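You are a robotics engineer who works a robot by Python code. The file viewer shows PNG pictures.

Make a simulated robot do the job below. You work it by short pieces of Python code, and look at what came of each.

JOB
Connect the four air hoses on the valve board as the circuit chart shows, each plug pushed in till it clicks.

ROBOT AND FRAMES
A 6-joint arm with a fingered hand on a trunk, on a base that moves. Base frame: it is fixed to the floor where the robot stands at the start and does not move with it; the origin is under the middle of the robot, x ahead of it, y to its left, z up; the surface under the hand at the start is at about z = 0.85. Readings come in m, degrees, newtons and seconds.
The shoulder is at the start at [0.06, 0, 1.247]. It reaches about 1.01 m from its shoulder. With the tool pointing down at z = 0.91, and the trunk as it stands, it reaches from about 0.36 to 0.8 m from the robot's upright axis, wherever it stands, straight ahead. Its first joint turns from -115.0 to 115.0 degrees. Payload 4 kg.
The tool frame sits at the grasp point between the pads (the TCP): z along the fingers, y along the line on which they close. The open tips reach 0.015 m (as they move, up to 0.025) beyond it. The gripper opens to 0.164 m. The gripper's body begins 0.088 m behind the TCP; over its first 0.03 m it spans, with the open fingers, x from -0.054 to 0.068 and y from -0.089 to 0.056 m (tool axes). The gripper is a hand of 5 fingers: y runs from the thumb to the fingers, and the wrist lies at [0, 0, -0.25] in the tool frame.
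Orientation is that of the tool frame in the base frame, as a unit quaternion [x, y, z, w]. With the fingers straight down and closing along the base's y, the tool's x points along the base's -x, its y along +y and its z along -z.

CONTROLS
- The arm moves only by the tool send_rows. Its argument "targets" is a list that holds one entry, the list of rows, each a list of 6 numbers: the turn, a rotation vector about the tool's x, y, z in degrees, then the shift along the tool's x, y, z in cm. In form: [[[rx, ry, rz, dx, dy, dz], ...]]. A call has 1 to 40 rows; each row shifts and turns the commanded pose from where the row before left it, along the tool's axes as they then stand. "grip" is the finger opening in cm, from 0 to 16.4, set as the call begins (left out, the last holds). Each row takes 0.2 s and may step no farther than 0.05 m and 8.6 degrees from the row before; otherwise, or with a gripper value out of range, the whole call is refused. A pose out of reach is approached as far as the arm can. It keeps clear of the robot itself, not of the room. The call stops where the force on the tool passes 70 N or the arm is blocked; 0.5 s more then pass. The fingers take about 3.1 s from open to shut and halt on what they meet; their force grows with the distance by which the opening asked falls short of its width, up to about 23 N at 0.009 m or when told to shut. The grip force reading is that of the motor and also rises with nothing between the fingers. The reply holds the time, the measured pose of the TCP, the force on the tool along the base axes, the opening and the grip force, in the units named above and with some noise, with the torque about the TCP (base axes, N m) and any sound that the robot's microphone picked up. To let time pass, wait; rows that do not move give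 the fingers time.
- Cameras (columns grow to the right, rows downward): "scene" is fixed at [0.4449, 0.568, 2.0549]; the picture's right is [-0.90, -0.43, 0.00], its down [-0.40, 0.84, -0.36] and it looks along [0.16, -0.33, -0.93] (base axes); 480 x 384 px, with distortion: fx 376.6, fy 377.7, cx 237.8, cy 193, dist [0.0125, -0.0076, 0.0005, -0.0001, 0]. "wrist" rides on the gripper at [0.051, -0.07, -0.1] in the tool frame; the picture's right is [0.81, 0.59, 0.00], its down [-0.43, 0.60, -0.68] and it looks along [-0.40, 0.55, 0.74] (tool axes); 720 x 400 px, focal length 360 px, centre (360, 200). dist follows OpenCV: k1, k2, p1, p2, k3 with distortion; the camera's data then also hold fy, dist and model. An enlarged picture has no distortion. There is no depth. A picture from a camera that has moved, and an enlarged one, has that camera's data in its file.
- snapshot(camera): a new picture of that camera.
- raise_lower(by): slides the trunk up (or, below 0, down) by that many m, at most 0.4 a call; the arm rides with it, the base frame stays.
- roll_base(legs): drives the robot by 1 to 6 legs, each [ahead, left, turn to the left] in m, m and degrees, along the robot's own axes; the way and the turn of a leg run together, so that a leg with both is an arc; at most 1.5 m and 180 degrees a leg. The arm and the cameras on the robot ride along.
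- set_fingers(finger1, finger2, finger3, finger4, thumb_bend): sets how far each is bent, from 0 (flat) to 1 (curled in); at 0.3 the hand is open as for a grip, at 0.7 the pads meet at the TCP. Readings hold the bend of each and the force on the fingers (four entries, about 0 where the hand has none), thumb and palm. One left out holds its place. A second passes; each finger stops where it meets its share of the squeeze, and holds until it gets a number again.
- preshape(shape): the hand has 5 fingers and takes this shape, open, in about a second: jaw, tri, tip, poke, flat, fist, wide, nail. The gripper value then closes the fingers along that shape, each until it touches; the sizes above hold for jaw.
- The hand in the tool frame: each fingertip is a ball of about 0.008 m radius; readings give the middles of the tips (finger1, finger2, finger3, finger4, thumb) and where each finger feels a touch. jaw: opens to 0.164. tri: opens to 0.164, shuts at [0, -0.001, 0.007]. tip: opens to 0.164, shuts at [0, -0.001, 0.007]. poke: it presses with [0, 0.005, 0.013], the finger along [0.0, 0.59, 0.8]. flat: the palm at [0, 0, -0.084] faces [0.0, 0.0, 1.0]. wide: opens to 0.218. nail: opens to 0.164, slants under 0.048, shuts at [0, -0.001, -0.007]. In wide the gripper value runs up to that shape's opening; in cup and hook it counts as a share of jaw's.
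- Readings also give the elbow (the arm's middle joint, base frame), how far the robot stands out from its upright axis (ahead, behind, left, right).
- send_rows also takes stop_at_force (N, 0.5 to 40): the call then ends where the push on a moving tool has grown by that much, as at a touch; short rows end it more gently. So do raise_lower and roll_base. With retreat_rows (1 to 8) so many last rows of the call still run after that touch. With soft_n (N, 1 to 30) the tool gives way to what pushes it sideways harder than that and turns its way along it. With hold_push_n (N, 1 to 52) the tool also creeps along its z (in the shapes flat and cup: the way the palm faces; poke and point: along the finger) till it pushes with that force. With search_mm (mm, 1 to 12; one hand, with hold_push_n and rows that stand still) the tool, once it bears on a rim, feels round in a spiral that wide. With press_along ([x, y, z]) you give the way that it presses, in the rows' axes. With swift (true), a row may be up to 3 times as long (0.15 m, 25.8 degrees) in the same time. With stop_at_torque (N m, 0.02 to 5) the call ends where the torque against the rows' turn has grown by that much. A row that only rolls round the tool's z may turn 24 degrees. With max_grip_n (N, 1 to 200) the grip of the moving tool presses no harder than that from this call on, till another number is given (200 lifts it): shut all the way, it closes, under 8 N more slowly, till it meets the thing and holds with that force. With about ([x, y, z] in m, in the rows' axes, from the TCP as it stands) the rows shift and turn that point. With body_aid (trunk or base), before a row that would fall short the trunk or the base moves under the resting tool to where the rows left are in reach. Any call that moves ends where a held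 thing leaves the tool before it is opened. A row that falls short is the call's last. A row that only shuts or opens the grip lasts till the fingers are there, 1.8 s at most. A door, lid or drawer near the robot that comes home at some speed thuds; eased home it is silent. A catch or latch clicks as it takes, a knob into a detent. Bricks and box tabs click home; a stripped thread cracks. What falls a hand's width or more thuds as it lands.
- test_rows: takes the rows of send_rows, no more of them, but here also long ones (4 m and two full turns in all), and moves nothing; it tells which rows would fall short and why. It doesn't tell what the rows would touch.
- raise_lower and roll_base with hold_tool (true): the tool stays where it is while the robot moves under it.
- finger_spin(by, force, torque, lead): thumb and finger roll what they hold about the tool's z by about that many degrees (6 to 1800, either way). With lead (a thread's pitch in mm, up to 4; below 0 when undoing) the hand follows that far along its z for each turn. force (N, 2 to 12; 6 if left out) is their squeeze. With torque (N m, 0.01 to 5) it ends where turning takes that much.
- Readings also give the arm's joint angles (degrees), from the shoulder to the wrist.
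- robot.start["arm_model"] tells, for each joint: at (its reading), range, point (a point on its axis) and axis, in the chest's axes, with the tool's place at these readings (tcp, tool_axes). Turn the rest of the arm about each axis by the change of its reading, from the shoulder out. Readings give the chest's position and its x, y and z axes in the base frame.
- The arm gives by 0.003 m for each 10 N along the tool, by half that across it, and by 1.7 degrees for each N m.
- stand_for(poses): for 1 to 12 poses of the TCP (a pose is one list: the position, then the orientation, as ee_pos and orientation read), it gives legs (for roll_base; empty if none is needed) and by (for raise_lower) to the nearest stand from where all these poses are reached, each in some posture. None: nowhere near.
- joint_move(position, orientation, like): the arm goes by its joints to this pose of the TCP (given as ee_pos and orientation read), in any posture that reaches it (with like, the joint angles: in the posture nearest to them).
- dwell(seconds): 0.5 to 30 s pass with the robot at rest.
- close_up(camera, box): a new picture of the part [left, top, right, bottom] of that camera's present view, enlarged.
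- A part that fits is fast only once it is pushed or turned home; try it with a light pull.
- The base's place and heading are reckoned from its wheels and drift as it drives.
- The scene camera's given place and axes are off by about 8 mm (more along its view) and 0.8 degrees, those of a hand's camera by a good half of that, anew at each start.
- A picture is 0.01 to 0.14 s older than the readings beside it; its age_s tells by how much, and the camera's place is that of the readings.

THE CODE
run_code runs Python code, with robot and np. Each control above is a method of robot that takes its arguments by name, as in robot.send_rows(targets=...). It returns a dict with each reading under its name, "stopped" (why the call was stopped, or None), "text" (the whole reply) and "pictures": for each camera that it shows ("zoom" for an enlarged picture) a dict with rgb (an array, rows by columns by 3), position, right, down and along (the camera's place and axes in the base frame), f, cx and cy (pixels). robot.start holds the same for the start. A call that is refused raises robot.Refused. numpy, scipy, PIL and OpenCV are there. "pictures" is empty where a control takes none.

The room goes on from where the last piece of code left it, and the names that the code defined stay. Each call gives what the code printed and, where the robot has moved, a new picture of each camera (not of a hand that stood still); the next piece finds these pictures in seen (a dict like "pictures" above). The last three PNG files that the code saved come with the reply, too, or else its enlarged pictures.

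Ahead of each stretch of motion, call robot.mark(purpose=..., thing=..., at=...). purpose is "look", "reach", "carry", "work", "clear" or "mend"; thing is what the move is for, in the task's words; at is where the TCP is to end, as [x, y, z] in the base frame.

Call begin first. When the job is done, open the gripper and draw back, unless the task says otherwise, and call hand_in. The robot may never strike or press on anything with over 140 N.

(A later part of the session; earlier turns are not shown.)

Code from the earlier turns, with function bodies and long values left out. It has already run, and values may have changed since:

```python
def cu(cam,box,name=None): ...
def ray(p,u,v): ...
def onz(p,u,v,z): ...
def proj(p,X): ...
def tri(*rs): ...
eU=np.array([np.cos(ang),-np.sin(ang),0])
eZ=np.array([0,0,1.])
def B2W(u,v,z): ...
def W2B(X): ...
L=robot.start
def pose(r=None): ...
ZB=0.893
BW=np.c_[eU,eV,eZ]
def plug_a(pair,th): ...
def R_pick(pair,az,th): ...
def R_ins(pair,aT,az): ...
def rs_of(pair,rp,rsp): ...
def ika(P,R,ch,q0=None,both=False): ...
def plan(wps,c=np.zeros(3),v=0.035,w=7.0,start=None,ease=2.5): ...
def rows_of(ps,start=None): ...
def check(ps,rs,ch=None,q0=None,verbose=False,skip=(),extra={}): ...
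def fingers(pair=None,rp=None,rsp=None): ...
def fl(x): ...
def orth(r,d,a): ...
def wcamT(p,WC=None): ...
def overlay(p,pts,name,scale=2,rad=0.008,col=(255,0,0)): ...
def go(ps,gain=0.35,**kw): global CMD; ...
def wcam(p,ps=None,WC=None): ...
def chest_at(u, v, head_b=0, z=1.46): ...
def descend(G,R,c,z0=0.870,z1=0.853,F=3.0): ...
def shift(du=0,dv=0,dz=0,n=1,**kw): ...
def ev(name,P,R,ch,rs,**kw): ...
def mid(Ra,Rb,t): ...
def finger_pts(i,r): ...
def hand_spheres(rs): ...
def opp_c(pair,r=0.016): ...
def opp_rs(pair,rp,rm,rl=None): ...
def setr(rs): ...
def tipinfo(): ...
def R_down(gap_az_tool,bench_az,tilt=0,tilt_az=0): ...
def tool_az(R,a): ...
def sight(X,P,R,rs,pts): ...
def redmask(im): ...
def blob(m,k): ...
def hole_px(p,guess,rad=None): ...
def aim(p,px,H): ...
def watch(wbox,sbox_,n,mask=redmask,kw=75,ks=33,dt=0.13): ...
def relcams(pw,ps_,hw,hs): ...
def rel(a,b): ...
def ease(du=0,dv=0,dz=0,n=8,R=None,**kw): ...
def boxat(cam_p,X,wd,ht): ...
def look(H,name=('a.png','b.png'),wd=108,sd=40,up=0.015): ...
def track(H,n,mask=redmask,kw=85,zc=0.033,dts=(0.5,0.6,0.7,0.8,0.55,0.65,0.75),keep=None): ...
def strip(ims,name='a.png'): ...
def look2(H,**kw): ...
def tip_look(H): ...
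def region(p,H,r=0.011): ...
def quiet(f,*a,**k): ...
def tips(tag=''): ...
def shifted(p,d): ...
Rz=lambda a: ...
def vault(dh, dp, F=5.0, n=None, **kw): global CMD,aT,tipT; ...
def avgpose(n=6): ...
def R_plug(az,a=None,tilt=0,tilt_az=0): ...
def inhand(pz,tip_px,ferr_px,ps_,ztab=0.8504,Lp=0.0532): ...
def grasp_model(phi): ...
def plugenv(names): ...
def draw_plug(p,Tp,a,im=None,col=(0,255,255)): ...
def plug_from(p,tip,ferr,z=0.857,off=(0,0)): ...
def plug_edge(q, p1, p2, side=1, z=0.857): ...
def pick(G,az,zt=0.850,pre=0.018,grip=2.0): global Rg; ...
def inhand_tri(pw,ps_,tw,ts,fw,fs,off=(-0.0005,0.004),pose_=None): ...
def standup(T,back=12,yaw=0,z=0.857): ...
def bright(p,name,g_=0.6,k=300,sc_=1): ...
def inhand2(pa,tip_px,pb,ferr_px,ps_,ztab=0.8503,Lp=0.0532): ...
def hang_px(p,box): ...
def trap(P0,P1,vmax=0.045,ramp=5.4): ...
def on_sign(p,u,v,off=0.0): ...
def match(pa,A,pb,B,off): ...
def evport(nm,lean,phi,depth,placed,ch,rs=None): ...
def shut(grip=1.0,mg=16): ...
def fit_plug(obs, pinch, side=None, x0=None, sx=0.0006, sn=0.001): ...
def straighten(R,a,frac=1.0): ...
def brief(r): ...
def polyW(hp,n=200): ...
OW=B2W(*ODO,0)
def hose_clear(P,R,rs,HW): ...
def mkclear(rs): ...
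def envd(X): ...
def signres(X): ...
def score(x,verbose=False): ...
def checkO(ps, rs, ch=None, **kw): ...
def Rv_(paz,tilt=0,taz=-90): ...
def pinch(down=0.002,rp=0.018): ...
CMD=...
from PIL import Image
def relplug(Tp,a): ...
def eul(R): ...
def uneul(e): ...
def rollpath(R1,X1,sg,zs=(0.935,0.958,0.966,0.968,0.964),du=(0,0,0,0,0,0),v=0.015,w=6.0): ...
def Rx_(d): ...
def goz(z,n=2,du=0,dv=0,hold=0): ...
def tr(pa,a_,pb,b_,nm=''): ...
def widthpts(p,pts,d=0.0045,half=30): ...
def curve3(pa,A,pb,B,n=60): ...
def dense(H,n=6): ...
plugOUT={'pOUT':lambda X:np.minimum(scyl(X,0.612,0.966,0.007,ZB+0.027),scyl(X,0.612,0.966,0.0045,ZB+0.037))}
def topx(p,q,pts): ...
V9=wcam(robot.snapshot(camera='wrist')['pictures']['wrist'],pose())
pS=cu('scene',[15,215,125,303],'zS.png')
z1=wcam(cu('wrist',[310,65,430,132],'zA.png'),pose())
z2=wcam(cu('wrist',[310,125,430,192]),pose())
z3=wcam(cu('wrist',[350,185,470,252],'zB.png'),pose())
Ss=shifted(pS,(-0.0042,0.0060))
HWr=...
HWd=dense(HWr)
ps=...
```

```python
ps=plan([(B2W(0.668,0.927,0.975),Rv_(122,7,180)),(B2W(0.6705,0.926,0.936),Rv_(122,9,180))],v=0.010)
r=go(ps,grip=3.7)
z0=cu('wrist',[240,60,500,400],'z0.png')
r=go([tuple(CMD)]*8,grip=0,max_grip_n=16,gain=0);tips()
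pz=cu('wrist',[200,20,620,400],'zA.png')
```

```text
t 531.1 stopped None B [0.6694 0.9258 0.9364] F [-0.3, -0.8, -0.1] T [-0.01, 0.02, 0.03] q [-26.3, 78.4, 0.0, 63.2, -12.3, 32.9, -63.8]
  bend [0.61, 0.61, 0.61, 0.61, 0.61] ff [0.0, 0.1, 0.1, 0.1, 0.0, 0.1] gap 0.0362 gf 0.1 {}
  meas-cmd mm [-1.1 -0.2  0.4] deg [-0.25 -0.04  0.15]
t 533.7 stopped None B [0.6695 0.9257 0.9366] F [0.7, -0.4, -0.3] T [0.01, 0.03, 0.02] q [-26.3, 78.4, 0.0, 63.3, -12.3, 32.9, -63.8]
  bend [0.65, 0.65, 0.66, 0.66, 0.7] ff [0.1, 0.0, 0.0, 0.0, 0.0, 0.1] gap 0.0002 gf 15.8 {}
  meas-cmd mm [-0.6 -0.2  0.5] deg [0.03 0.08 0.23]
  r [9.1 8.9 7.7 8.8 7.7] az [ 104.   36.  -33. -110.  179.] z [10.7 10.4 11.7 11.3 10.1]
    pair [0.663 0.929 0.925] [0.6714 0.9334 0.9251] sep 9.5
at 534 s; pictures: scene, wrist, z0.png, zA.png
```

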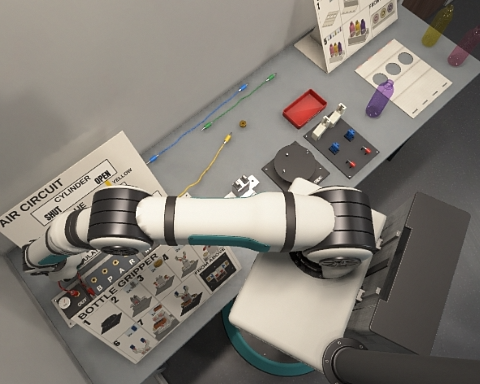

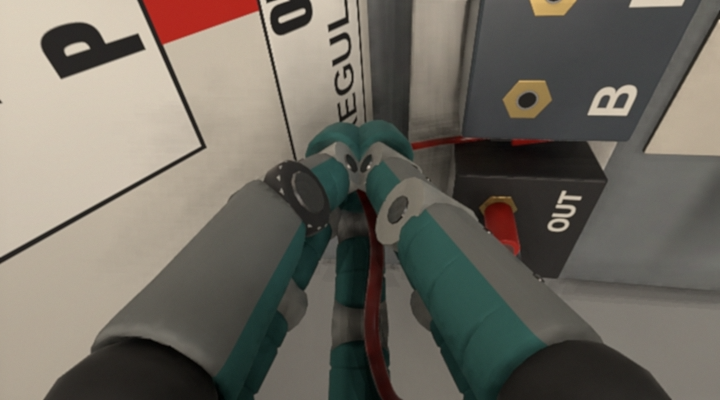

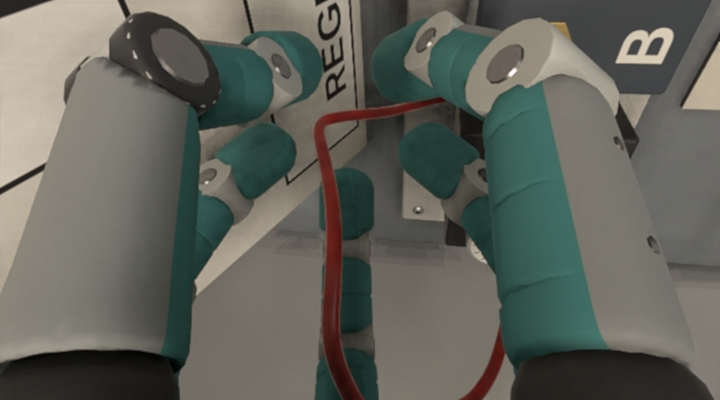

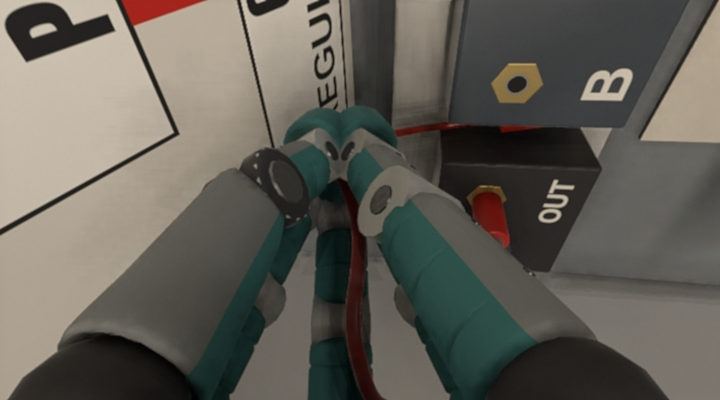

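```python
ps=plan([(B2W(0.655,0.930,0.975),Rv_(120,6,180)),(B2W(0.628,0.935,1.02),Rv_(115,2,180)),(B2W(0.618,0.930,1.057),Rv_(110,0,180))],v=0.009);checkO(ps,[0.010]*5,skip=('table',),extra=plugOUT)
robot.mark(purpose='carry',thing='red hose second plug out of the slot',at=[float(x) for x in ps[-1][0]])
r=go(ps,stop_at_force=3);print(np.array(L['ft_force'])@BW)
V10=wcam(cu('wrist',[260,10,500,150],'zA.png'),pose())
pS=cu('scene',[15,215,125,303],'zS.png')
```

```text
17 rows; qmin [-28.  61.  63. -12.  33. -65.] qmax [-26.  78.  76.   0.  42. -60.] maxstep [0. 1. 1. 1. 1. 1.] end [-28.  61.  76.   0.  42. -60.] 
    [(21, 'air', 'f4prox', 0), (35, 'pOUT', 'f2mid', 0), (42, 'blocks', 'f2tip', 0), (67, 'gauge', 'f2mid', 0), (78, 'bsign', 'palm', 11)]
t 539.6 stopped None B [0.6182 0.9298 1.0579] F [-0.6, -0.8, -0.4] T [-0.01, 0.02, 0.01] q [-27.4, 61.0, 0.0, 76.8, 0.6, 42.1, -61.2]
  bend [0.65, 0.65, 0.66, 0.66, 0.7] ff [0.1, 0.1, 0.0, 0.1, 0.1, 0.1] gap 0.0002 gf 15.9 {}
  meas-cmd mm [ 0.2 -0.2  0.9] deg [0.24 0.34 0.21]
[-0.2462 -0.9692 -0.4   ]
at 540 s; pictures: scene, wrist, zA.png, zS.png
```

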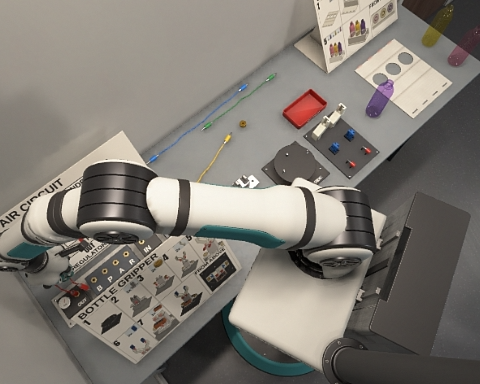

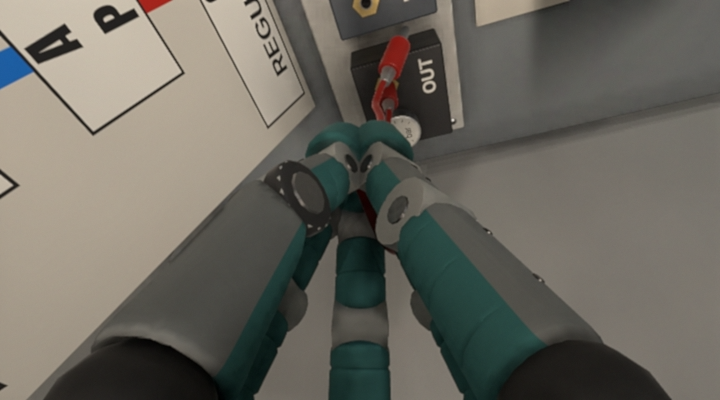

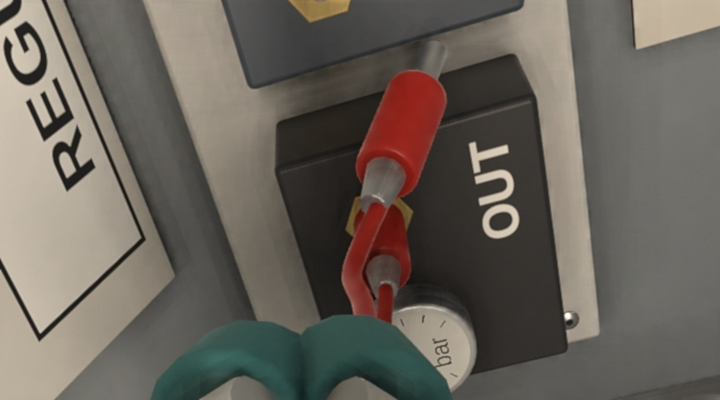

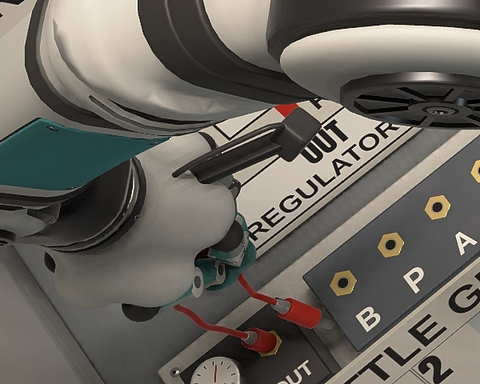

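```python
pS2=cu('scene',[70,270,105,298],'zS.png');V10=wcam(cu('wrist',[340,15,450,100],'zA.png'),pose())
print(pS2['f'],V10['f'])
```

```text
5183.0 1695.8
at 540 s; pictures: zS.png, zA.png
```

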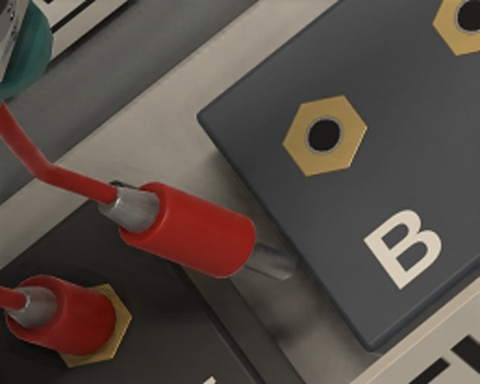

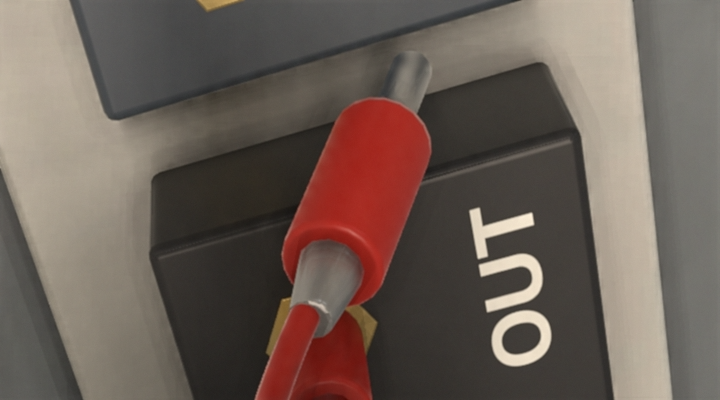

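```python
b0=onz(pS2,324,134,ZB)@BW;off=(0.6078-b0[0],0.9128-b0[1]);print(off)
Ss=shifted(pS2,off)
Tt=tr(V10,(412,66),Ss,(287,266),'tip');Ft=tr(V10,(311,317),Ss,(116,196),'ferr')
d_=(Tt-Ft);print(np.linalg.norm(d_),d_@BW/np.linalg.norm(d_))
widthpts(V10,[(375,140),(360,180),(345,220)],d=0.0139,half=90);
```

```text
(np.float64(-0.004100483786553588), np.float64(0.006106250151776016))
tip [0.5861 0.9331 0.9026] [0.0002 0.0002]
ferr [0.6057 0.9426 0.9513] [0.0009 0.0009]
0.05329562544929697 [-0.3674 -0.1773 -0.913 ]
[375. 140.] 99.5 0.259 [0.5927 0.9375 0.9162]
[360. 180.] 100.5 0.255 [0.596  0.9399 0.9224]
[345. 220.] 101.8 0.249 [0.5992 0.9419 0.9289]
at 540 s; pictures: none, as the robot has not moved
```

```python
HP=B2W(0.6078,0.8730,ZB);print('P scene',W2B(onz(shifted(pS,off),390,244,ZB)))
dT=HP+eZ*0.005-Tt;print(W2B(dT))
ps=plan([(CMD[0]+dT*0.5+eZ*0.003,CMD[1]),(CMD[0]+dT,CMD[1])],v=0.0045,ease=5);checkO(ps,[0.010]*5,skip=('table',),extra=plugOUT)
robot.mark(purpose='carry',thing='red hose second plug to valve P',at=[float(x) for x in ps[-1][0]])
r=go(ps,gain=0);print(np.array(L['ft_force'])@BW)
V11=wcam(cu('wrist',[340,15,450,100],'zA.png'),pose())
pS2=cu('scene',[80,255,120,287],'zS.png')
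```

```text
P scene [0.608  0.8732 0.893 ]
[ 0.0217 -0.0601 -0.0046]
19 rows; qmin [-27.  58.  76.   0.  38. -66.] qmax [-22.  61.  84.   1.  42. -61.] maxstep [0. 0. 1. 0. 0. 0.] end [-22.  58.  84.   0.  38. -66.] 
    [(80, 'bsign', 'f2prox', 0), (89, 'rib2', 'f2prox', 0), (93, 'air', 'f4prox', 17), (110, 'lwall', 'wrist', 0), (116, 'pOUT', 'f3tip', 0)]
t 544.0 stopped None B [0.6391 0.8697 1.0504] F [0.7, 2.8, -3.7] T [-0.13, -0.02, -0.02] q [-22.2, 58.2, 0.0, 84.0, 0.4, 37.8, -66.4]
  bend [0.65, 0.65, 0.66, 0.66, 0.7] ff [0.1, 0.1, 0.0, 0.0, 0.0, 0.0] gap 0.0002 gf 16.1 {}
  meas-cmd mm [-0.7 -0.1 -2.3] deg [-0.06  0.14  0.25]
[-0.4307  2.8539 -3.7   ]
at 544 s; pictures: scene, wrist, zA.png, zS.png
```

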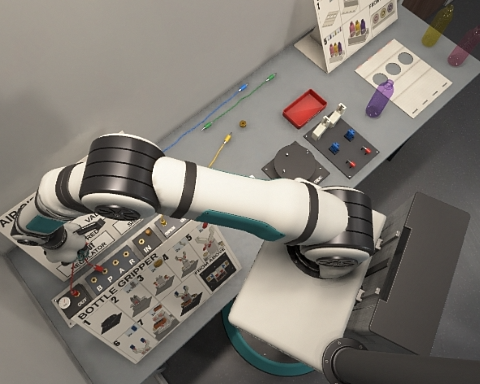

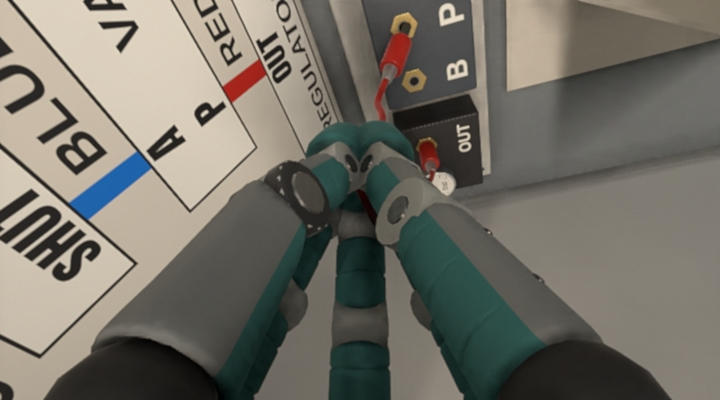

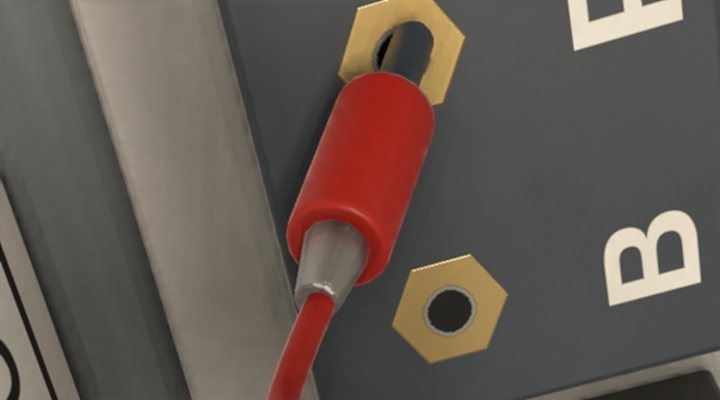

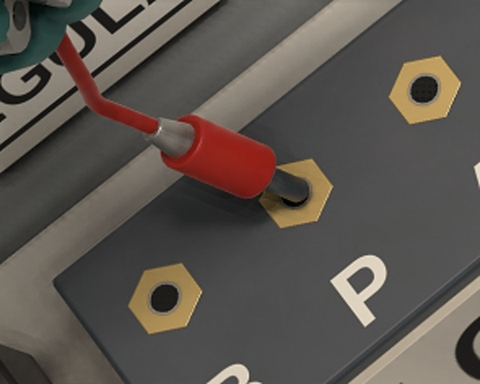

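```python
def relmeas(pw,hw,tw,ps2,hs,ts,Hw,fw=None,fs=None):
    # shift both cameras so that the hole lies at Hw, then triangulate
    a=dict(pw);a['position']=pw['position']+(Hw-onz(pw,*hw,Hw[2]));b=dict(ps2);b['position']=np.array(ps2['position'])+(Hw-onz(ps2,*hs,Hw[2]))
    T,e=tri(ray(a,*tw),ray(b,*ts));print('tip-hole mm',np.round((T-Hw)@BW*1000,1),'miss',np.round(e*1000,1))
    if fw is not None:
        F,e=tri(ray(a,*fw),ray(b,*fs));d=T-F;print('axis',np.round(d@BW/np.linalg.norm(d),3),'len',round(np.linalg.norm(d)*1000,1),'tilt',round(np.degrees(np.arccos(-d[2]/np.linalg.norm(d))),1))
        return T,F
    return T
Tt,Ft=relmeas(V11,(402,53),(416,36),pS2,(295,193),(302,189),HP,(320,298),(158,128))
V11=wcam(cu('wrist',[380,8,430,48],'zA.png'),pose())
pS2=cu('scene',[97,264,112,276],'zS.png')
```

```text
tip-hole mm [-2.1 -2.8  4.4] miss [0. 0. 0. ... 0. 0. 0.]
axis [-0.362 -0.218 -0.906] len 52.6 tilt 25.0
at 544 s; pictures: zA.png, zS.png
```

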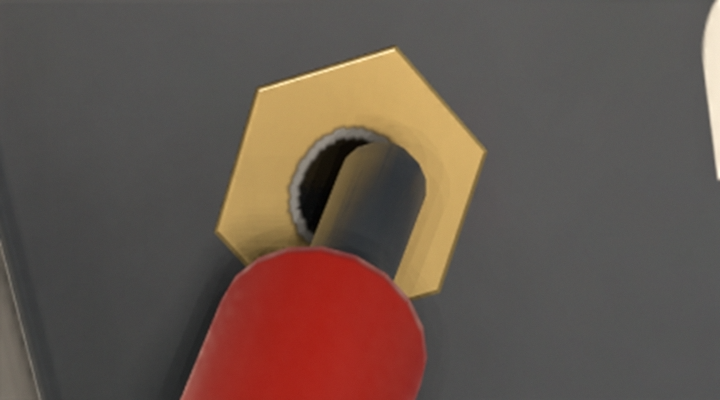

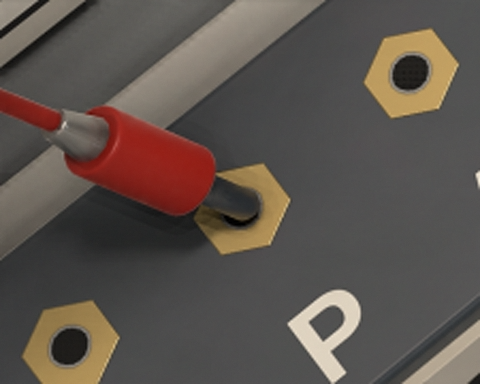

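```python
Tt=relmeas(V11,(351,190),(391,167),pS2,(242,209),(254.5,205),HP)
dT=HP+B2W(0.0003,0.0002,0.0018)-Tt;print(dT@BW*1000)
r=go([(CMD[0]+dT*f_,CMD[1]) for f_ in (0.2,0.5,0.8,1,1,1)],gain=0);print(np.array(L['ft_force'])@BW)
V11=wcam(cu('wrist',[380,8,430,48],'zA.png'),pose())
pS2=cu('scene',[97,264,112,276],'zS.png')
```

```text
tip-hole mm [-2.8 -2.7  5.4] miss [0. 0. 0. ... 0. 0. 0.]
[ 3.0564  2.9483 -3.5632]
t 545.6 stopped None B [0.6425 0.872  1.0496] F [-0.4, 1.5, -1.4] T [-0.01, 0.02, -0.02] q [-22.2, 59.0, 0.0, 82.8, 0.6, 38.2, -66.6]
  bend [0.65, 0.65, 0.66, 0.66, 0.7] ff [0.0, 0.0, 0.0, 0.0, 0.0, 0.0] gap 0.0002 gf 15.5 {}
  meas-cmd mm [-0.4 -0.8  0.4] deg [0.05 0.18 0.14]
[-0.9461  1.2308 -1.4   ]
at 546 s; pictures: scene, wrist, zA.png, zS.png
```

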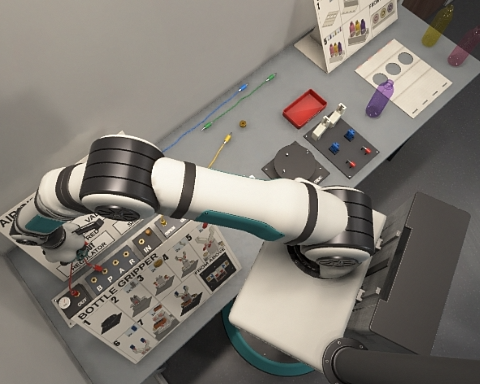

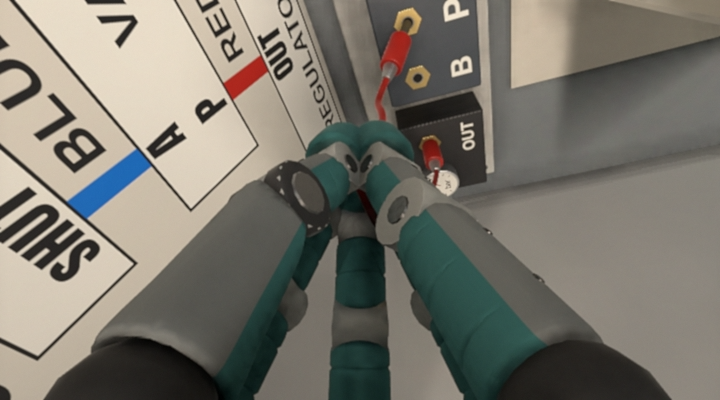

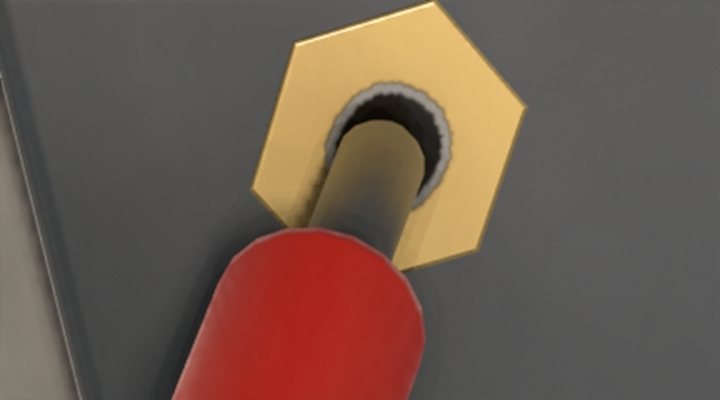

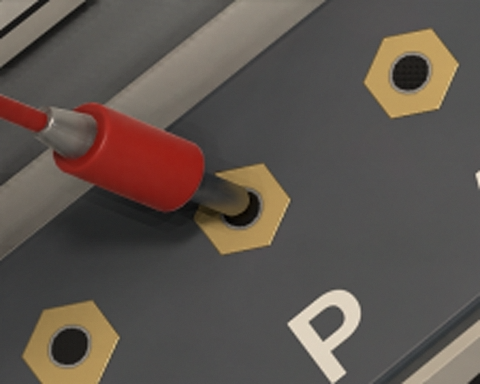

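```python
Tt=relmeas(V11,(388,147),(387,147),pS2,(242,209),(243.5,201.5),HP)
dT=HP+B2W(0.0003,0.0002,0.0005)-Tt;print(dT@BW*1000)
lat=dT*[1,1,0]
r=go([(CMD[0]+lat*0.5,CMD[1]),(CMD[0]+lat+eZ*dT[2]*0.3,CMD[1]),(CMD[0]+lat+eZ*dT[2]*0.7,CMD[1]),(CMD[0]+dT,CMD[1]),(CMD[0]+dT-eZ*0.001,CMD[1]),(CMD[0]+dT-eZ*0.002,CMD[1]),(CMD[0]+dT-eZ*0.002,CMD[1])],gain=0);print(np.array(L['ft_force'])@BW)
V11=wcam(cu('wrist',[380,8,430,48],'zA.png'),pose())
pS2=cu('scene',[97,264,112,276],'zS.png')
```

```text
tip-hole mm [ 0.1 -1.2  2.9] miss [0. 0. 0. ... 0. 0. 0.]
[ 0.2082  1.4139 -2.3917]
t 547.1 stopped None B [0.6442 0.873  1.0456] F [0.1, 0.3, -1.1] T [-0.02, 0.04, -0.01] q [-22.1, 59.6, 0.0, 82.1, 0.7, 38.2, -66.7]
  bend [0.65, 0.65, 0.66, 0.66, 0.7] ff [0.1, 0.1, 0.0, 0.0, 0.0, 0.1] gap 0.0002 gf 16.0 {}
  meas-cmd mm [ 1.2 -1.2  0.8] deg [0.05 0.18 0.25]
[-0.0231  0.3154 -1.1   ]
at 548 s; pictures: scene, wrist, zA.png, zS.png
```

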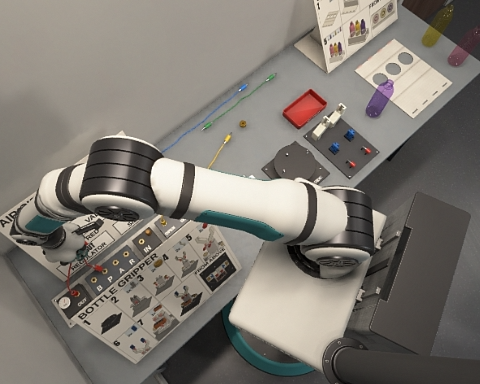

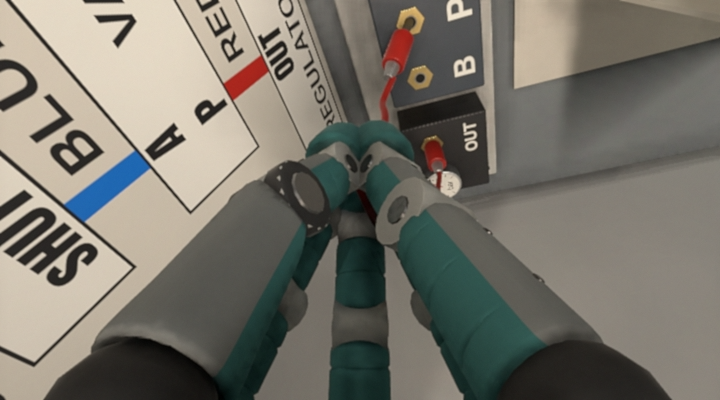

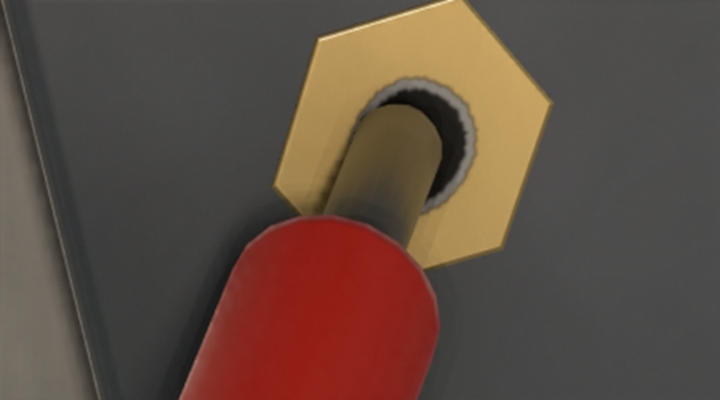

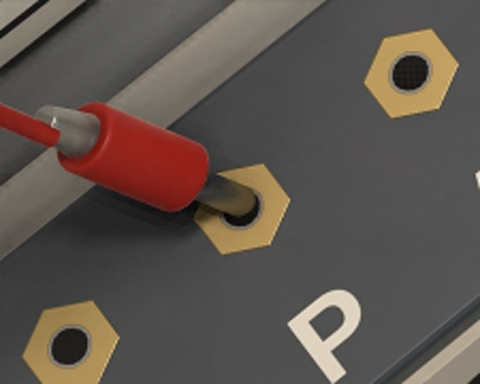

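```python
Tt=relmeas(V11,(413,144),(404,131),pS2,(242,209),(248,203),HP)
V12=wcam(cu('wrist',[340,10,450,130],'zA.png'),pose())
pS3=cu('scene',[80,255,120,287],'zS.png')
q=V11
for px in [(413,77),(477,144),(413,88),(466,144)]: print(px,np.round((onz(q,*px,ZB)-onz(q,413,144,ZB))@BW*1000,2))
```

```text
tip-hole mm [ 0.3 -1.3  0. ] miss [0. 0. 0. ... 0. 0. 0.]
(413, 77) [-0.73 -4.04  0.  ]
(477, 144) [-4.07  1.15  0.  ]
(413, 88) [-0.61 -3.39  0.  ]
(466, 144) [-3.37  0.95  0.  ]
at 551 s; pictures: zA.png, zS.png
```

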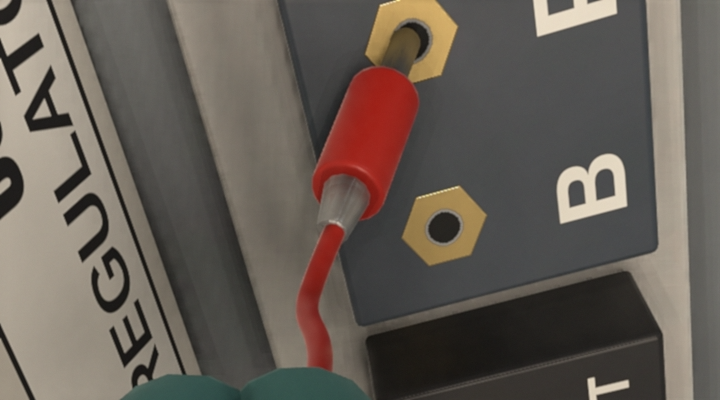

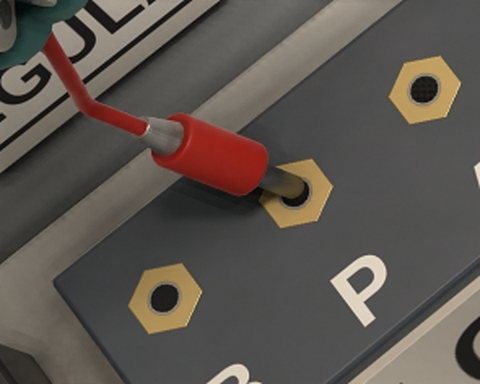

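```python
def lookP():
    global V11,pS2
    V11=wcam(cu('wrist',[380,4,430,44],'zA.png'),pose());pS2=cu('scene',[97,264,112,276],'zS.png')
dT=B2W(-0.0002,0.0006,0.0013)
r=go([(CMD[0]+dT*f_,CMD[1]) for f_ in (0.35,0.7,1,1,1)],gain=0);lookP()
```

```text
t 551.8 stopped None B [0.6434 0.8744 1.0471] F [-1.0, 0.4, 0.0] T [0.0, -0.01, 0.0] q [-22.2, 59.3, 0.0, 82.3, 0.6, 38.2, -66.5]
  bend [0.65, 0.65, 0.66, 0.66, 0.7] ff [0.0, 0.1, 0.0, 0.0, 0.0, 0.0] gap 0.0002 gf 16.2 {}
  meas-cmd mm [ 0.6 -0.4  1. ] deg [0.05 0.18 0.25]
at 552 s; pictures: scene, wrist, zA.png, zS.png
```

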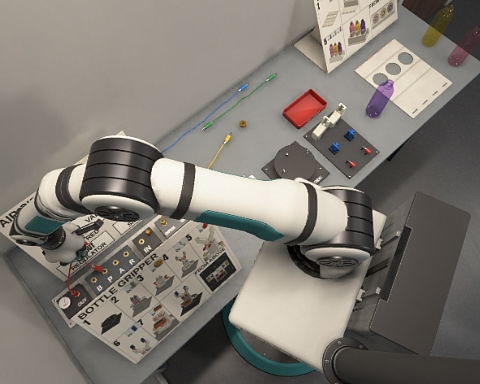

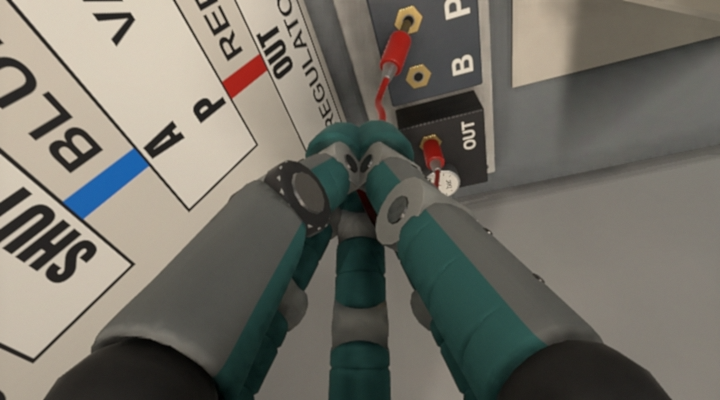

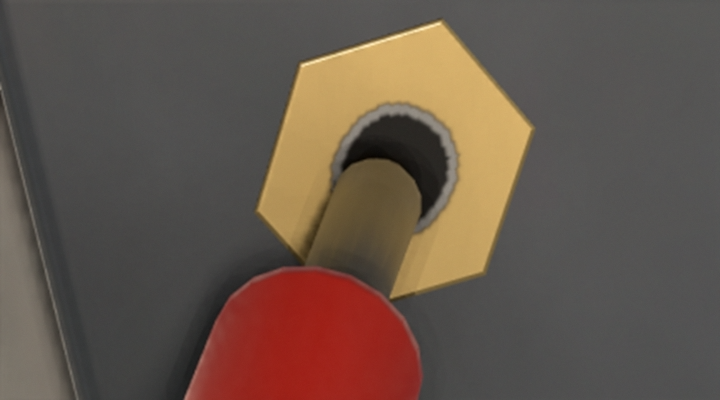

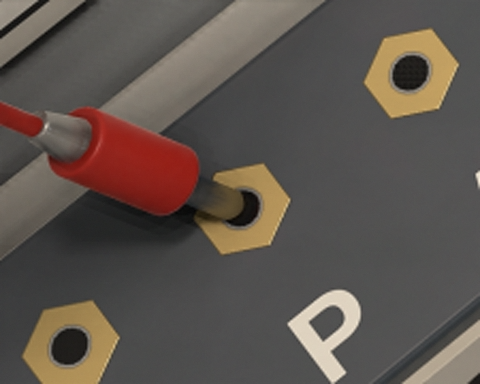

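```python
Tt=relmeas(V11,(395,169),(384,185),pS2,(242,209),(237.5,203.5),HP)
dT=HP+B2W(-0.0003,0.0003,0.0)-Tt;print(dT@BW*1000)
lat=dT*[1,1,0]
r=go([(CMD[0]+lat*0.6,CMD[1]),(CMD[0]+lat,CMD[1]),(CMD[0]+lat+eZ*dT[2]*0.4,CMD[1]),(CMD[0]+lat+eZ*dT[2]*0.8,CMD[1]),(CMD[0]+dT-eZ*0.0005,CMD[1]),(CMD[0]+dT-eZ*0.0015,CMD[1]),(CMD[0]+dT-eZ*0.0025-eU*0.001,CMD[1]),(CMD[0]+dT-eZ*0.0025-eU*0.001,CMD[1])],gain=0);lookP()
```

```text
tip-hole mm [ 0.9 -0.   1.9] miss [0. 0. 0. ... 0. 0. 0.]
[-1.1869  0.3304 -1.8723]
t 553.5 stopped None B [0.6417 0.8748 1.0436] F [0.4, -0.6, -0.1] T [0.0, 0.02, 0.04] q [-22.3, 59.7, 0.0, 82.3, 0.7, 37.8, -66.5]
  bend [0.65, 0.65, 0.66, 0.66, 0.7] ff [0.1, 0.0, 0.0, 0.0, 0.0, 0.0] gap 0.0002 gf 16.4 {}
  meas-cmd mm [ 1.1 -0.3  1.9] deg [0.05 0.18 0.25]
at 554 s; pictures: scene, wrist, zA.png, zS.png
```

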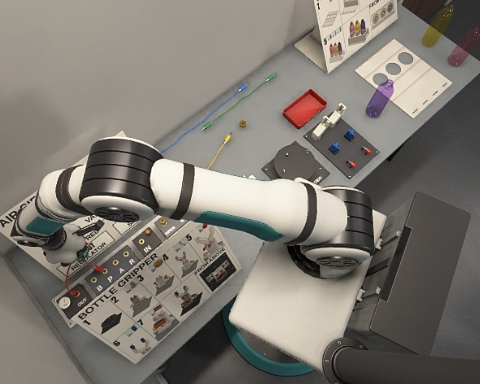

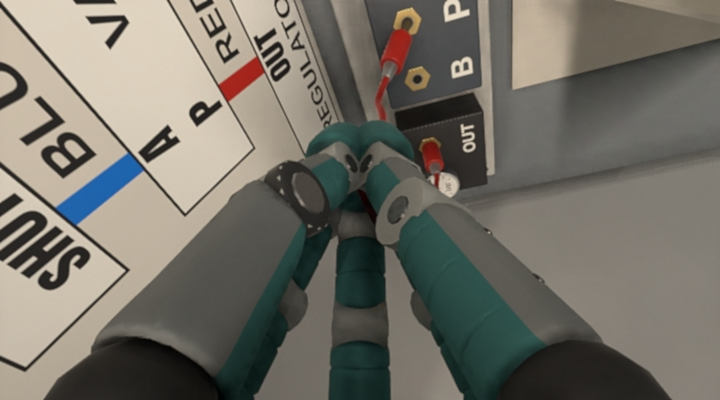

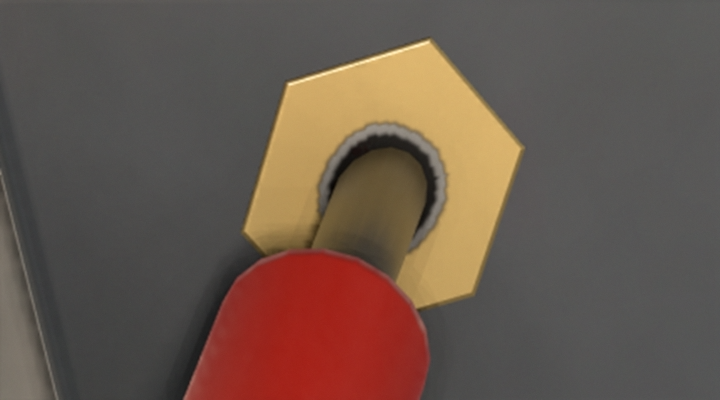

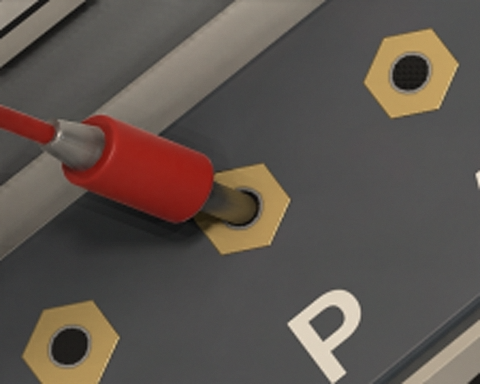

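```python
cR=np.array([0,0,0.011]);X0=CMD[0]+CMD[1]@cR;print(W2B(X0))
def lookP2():
    global V12,pS3
    V12=wcam(cu('wrist',[310,0,450,110],'zA.png'),pose());pS3=cu('scene',[88,258,118,282],'zS.png')
ps=plan([(X0+B2W(-0.010,-0.003,0.0005),Rv_(110,3,90)),(X0+B2W(-0.021,-0.006,0.0005),Rv_(110,6,90))],cR,v=0.003,w=2)
robot.mark(purpose='work',thing='red plug upright into valve P',at=[float(x) for x in ps[-1][0]])
r=go(ps,gain=0);print(np.array(L['ft_force'])@BW);lookP2()
```

```text
[0.6406 0.8751 1.0307]
t 555.8 stopped None B [0.6215 0.8704 1.0419] F [-0.4, 0.5, 0.3] T [0.02, 0.02, -0.01] q [-25.3, 60.1, 0.0, 82.2, -5.9, 41.9, -58.2]
  bend [0.65, 0.65, 0.66, 0.66, 0.7] ff [0.0, 0.1, 0.1, 0.0, 0.0, 0.0] gap 0.0002 gf 16.3 {}
  meas-cmd mm [ 1.8  0.1 -0.2] deg [ 0.16 -0.17  0.22]
[-0.5615  0.3077  0.3   ]
at 556 s; pictures: scene, wrist, zA.png, zS.png
```

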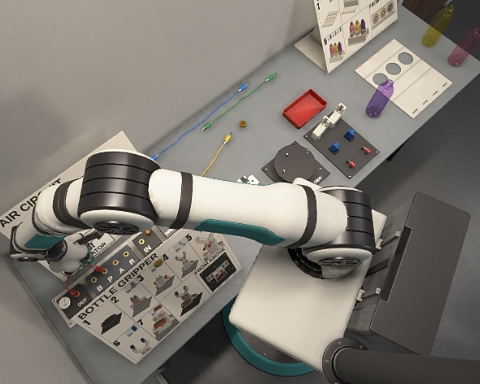

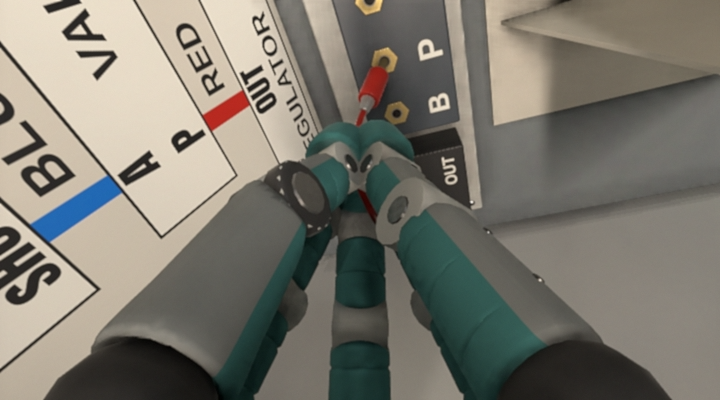

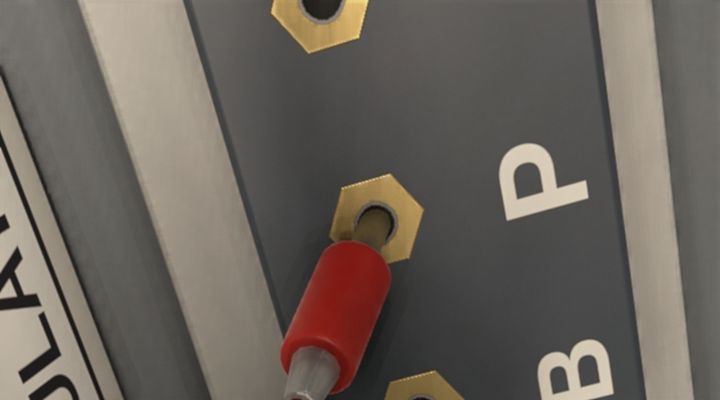

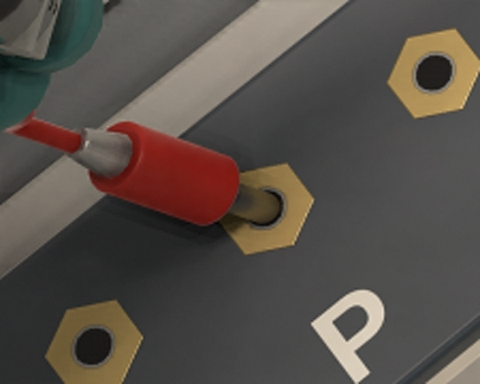

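```python
def tiltmeas(pw,hw,fw,ps2,hs,fs,Hw):
    a=dict(pw);a['position']=pw['position']+(Hw-onz(pw,*hw,Hw[2]));b=dict(ps2);b['position']=np.array(ps2['position'])+(Hw-onz(ps2,*hs,Hw[2]))
    F,e=tri(ray(a,*fw),ray(b,*fs));d=(F-Hw)@BW;print('ferrule end - hole mm',np.round(d*1000,1),'tilt',round(np.degrees(np.arccos(d[2]/np.linalg.norm(d))),1),'depth',round(53.2-np.linalg.norm(d)*1000,1),'miss',np.round(e*1000,2));return F
Ft=tiltmeas(V12,(376,220),(303,402),pS3,(266,209),(85,140),HP)
print(W2B(CMD[0]+CMD[1]@cR),W2B(pose()[0]+pose()[1]@cR))
V13=wcam(cu('wrist',[330,50,420,130],'zA.png'),pose())
```

```text
ferrule end - hole mm [16.1 11.2 48.9] tilt 21.8 depth 0.5 miss [0. 0. 0. ... 0. 0. 0.]
[0.6196 0.8691 1.0312] [0.6215 0.8692 1.031 ]
at 556 s; pictures: zA.png
```

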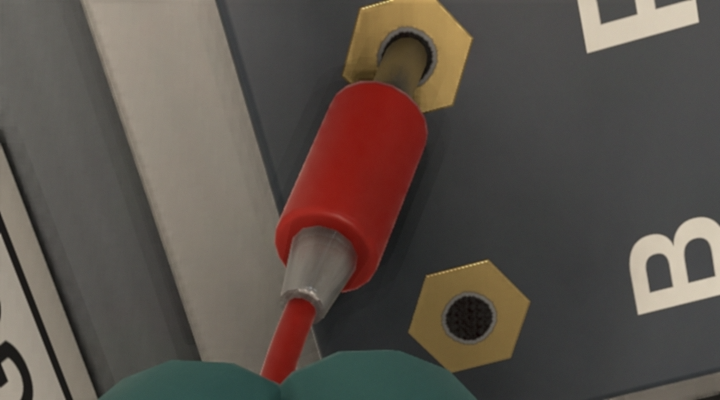

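```python
ps=plan([(B2W(0.611,0.8695,1.0335),Rv_(97,7,70)),(B2W(0.597,0.870,1.0335),Rv_(78,10,40)),(B2W(0.585,0.870,1.0315),Rv_(62,12,25))],cR,v=0.004,w=4)
checkO(ps,[0.009]*5,skip=('table',),extra=plugOUT)
r=go(ps,gain=0,stop_at_force=5);print(np.array(L['ft_force'])@BW)
def lookH(Hw,wd=110,ht=100,up=0.018):
    global V12,pS3
    pw=robot.snapshot(camera='wrist')['pictures']['wrist'];V12=wcam(cu('wrist',boxat(wcam(pw,pose()),Hw+eZ*up,wd,ht),'zA.png'),pose())
    s0=robot.snapshot(camera='scene')['pictures']['scene'];pS3=cu('scene',boxat(s0,Hw-OW+eZ*up,30,24),'zS.png')
lookH(HP)
```

```text
15 rows; qmin [-26.  60.  79.  -6.  42. -58.] qmax [-24.  62.  82.   6.  50. -20.] maxstep [0. 0. 1. 1. 1. 3.] end [-24.  62.  80.   6.  50. -20.] 
    [(50, 'bsign', 'cam', 14), (58, 'rib2', 'f1prox', 13), (106, 'air', 'f4prox', 0), (130, 'pOUT', 'f3tip', 0), (132, 'blocks', 'f3tip', 13)]
t 559.3 stopped None B [0.5878 0.8707 1.0416] F [0.8, 0.6, 0.3] T [0.02, 0.01, 0.02] q [-24.2, 61.5, 0.0, 79.9, 5.5, 49.7, -19.8]
  bend [0.65, 0.65, 0.66, 0.66, 0.7] ff [0.1, 0.0, 0.0, 0.0, 0.0, 0.0] gap 0.0002 gf 16.1 {}
  meas-cmd mm [ 0.8 -0.2 -0.7] deg [-0.04 -0.17  0.18]
[0.5077 0.8615 0.3   ]
at 559 s; pictures: scene, wrist, zA.png, zS.png
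```

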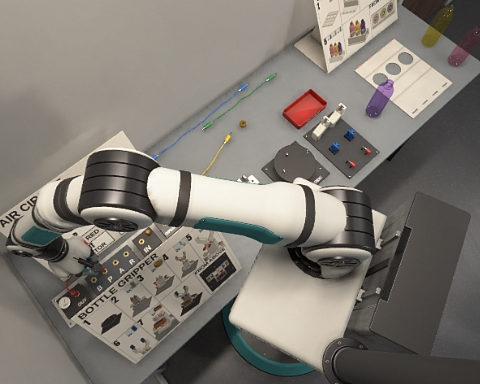

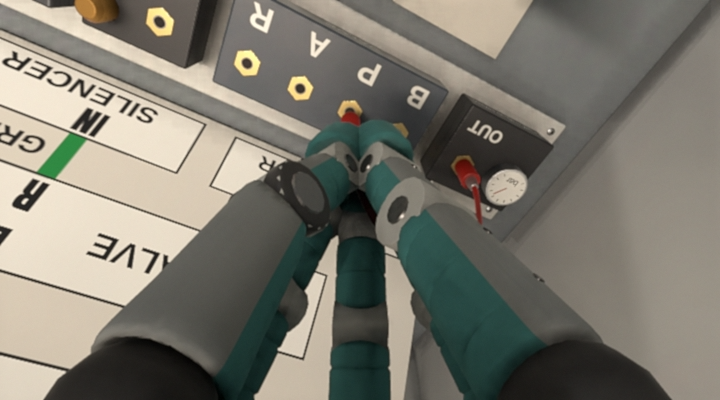

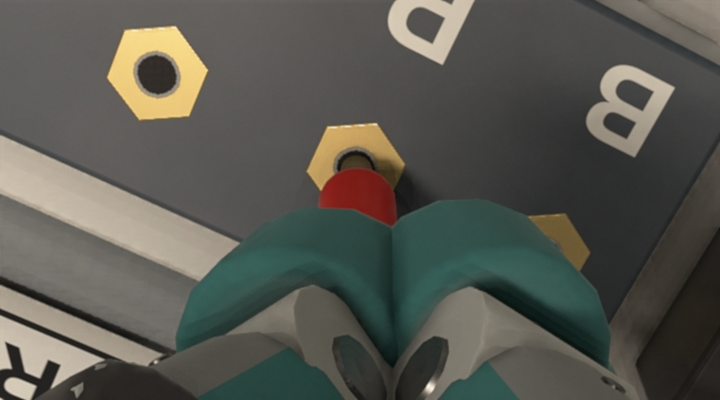

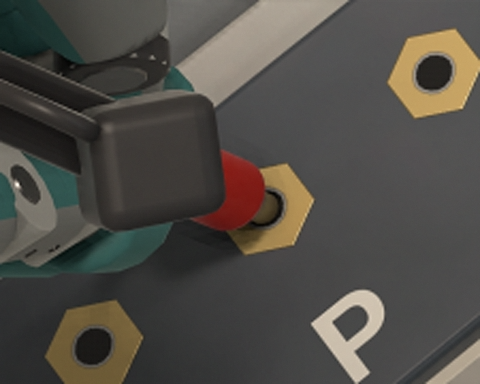

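```python
def ptmeas(pw,hw,fw,ps2,hs,fs,Hw):
    a=dict(pw);a['position']=pw['position']+(Hw-onz(pw,*hw,Hw[2]));b=dict(ps2);b['position']=np.array(ps2['position'])+(Hw-onz(ps2,*hs,Hw[2]))
    F,e=tri(ray(a,*fw),ray(b,*fs));print('point - hole mm',np.round((F-Hw)@BW*1000,1),'miss',float(np.max(e))*1000);return a,b
a_,b_=ptmeas(V12,(356,168),(358,203),pS3,(266,209),(232,196),HP)
for dep,tl in ((0.0005,(0.15,0.1)),(0.003,(0.1,0.05)),(0.006,(0,0))):
    ax=B2W(tl[0],tl[1],1);ax/=np.linalg.norm(ax);F=HP+ax*(0.018-dep);print(dep,tl,proj(a_,F),proj(b_,F))
ax=B2W(0.08,0.05,1);ax/=np.linalg.norm(ax)
Image.fromarray(draw_plug(a_,HP-ax*0.003,-ax)).save('zA.png');Image.fromarray(draw_plug(b_,HP-ax*0.003,-ax)).resize((960,768)).save('zS.png')
```

```text
point - hole mm [2.9 2.  9.8] miss 0.0
0.0005 (0.15, 0.1) [356.4219 214.3239] [220.9866 189.6577]
0.003 (0.1, 0.05) [354.3871 202.4182] [232.5387 192.6276]
0.006 (0, 0) [354.5574 188.2058] [245.2507 198.4862]
at 559 s; pictures: zA.png, zS.png
```

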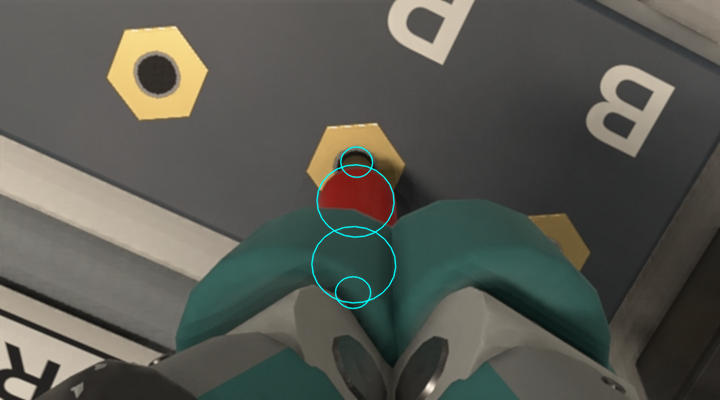

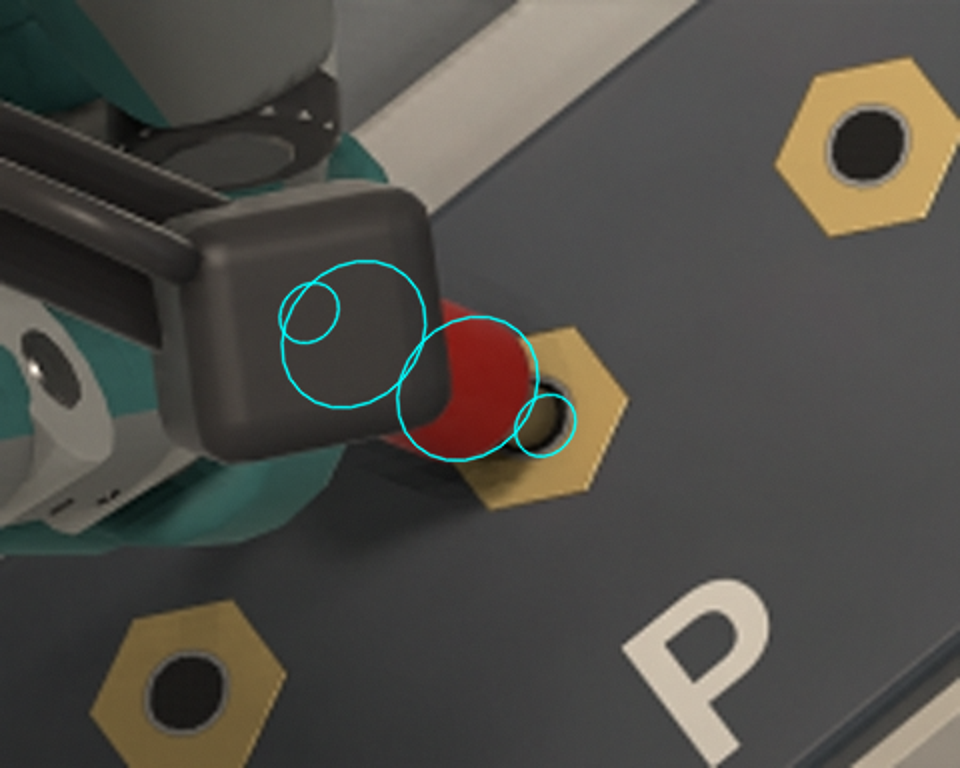

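```python
ps=plan([(B2W(0.579,0.866,1.0285),Rv_(60,13,25)),(B2W(0.574,0.862,1.024),Rv_(58,14,25))],cR,v=0.002,w=2)
checkO(ps,[0.009]*5,skip=('table',),extra=plugOUT)
r=go(ps,gain=0,stop_at_force=5);print(np.array(L['ft_force'])@BW);lookH(HP,70,60,0.008)
```

```text
10 rows; qmin [-24.  62.  80.   6.  50. -20.] qmax [-24.  62.  80.   7.  51. -17.] maxstep [0. 0. 0. 0. 0. 0.] end [-24.  62.  80.   7.  51. -17.] 
    [(41, 'bsign', 'cam', 8), (48, 'rib2', 'f1prox', 8), (124, 'blocks', 'f3tip', 8), (128, 'air', 'f3prox', 0), (131, 'pOUT', 'f2tip', 0)]
t 561.7 stopped None B [0.5754 0.8629 1.0358] F [-0.9, 0.1, -0.1] T [-0.02, 0.03, -0.01] q [-24.1, 61.9, 0.0, 80.8, 6.6, 50.4, -16.7]
  bend [0.65, 0.65, 0.66, 0.66, 0.7] ff [0.0, 0.0, 0.1, 0.1, 0.0, 0.0] gap 0.0002 gf 15.8 {}
  meas-cmd mm [-1.  -0.3  1.1] deg [0.16 0.01 0.02]
[-0.8692 -0.2538 -0.1   ]
at 562 s; pictures: scene, wrist, zA.png, zS.png
```

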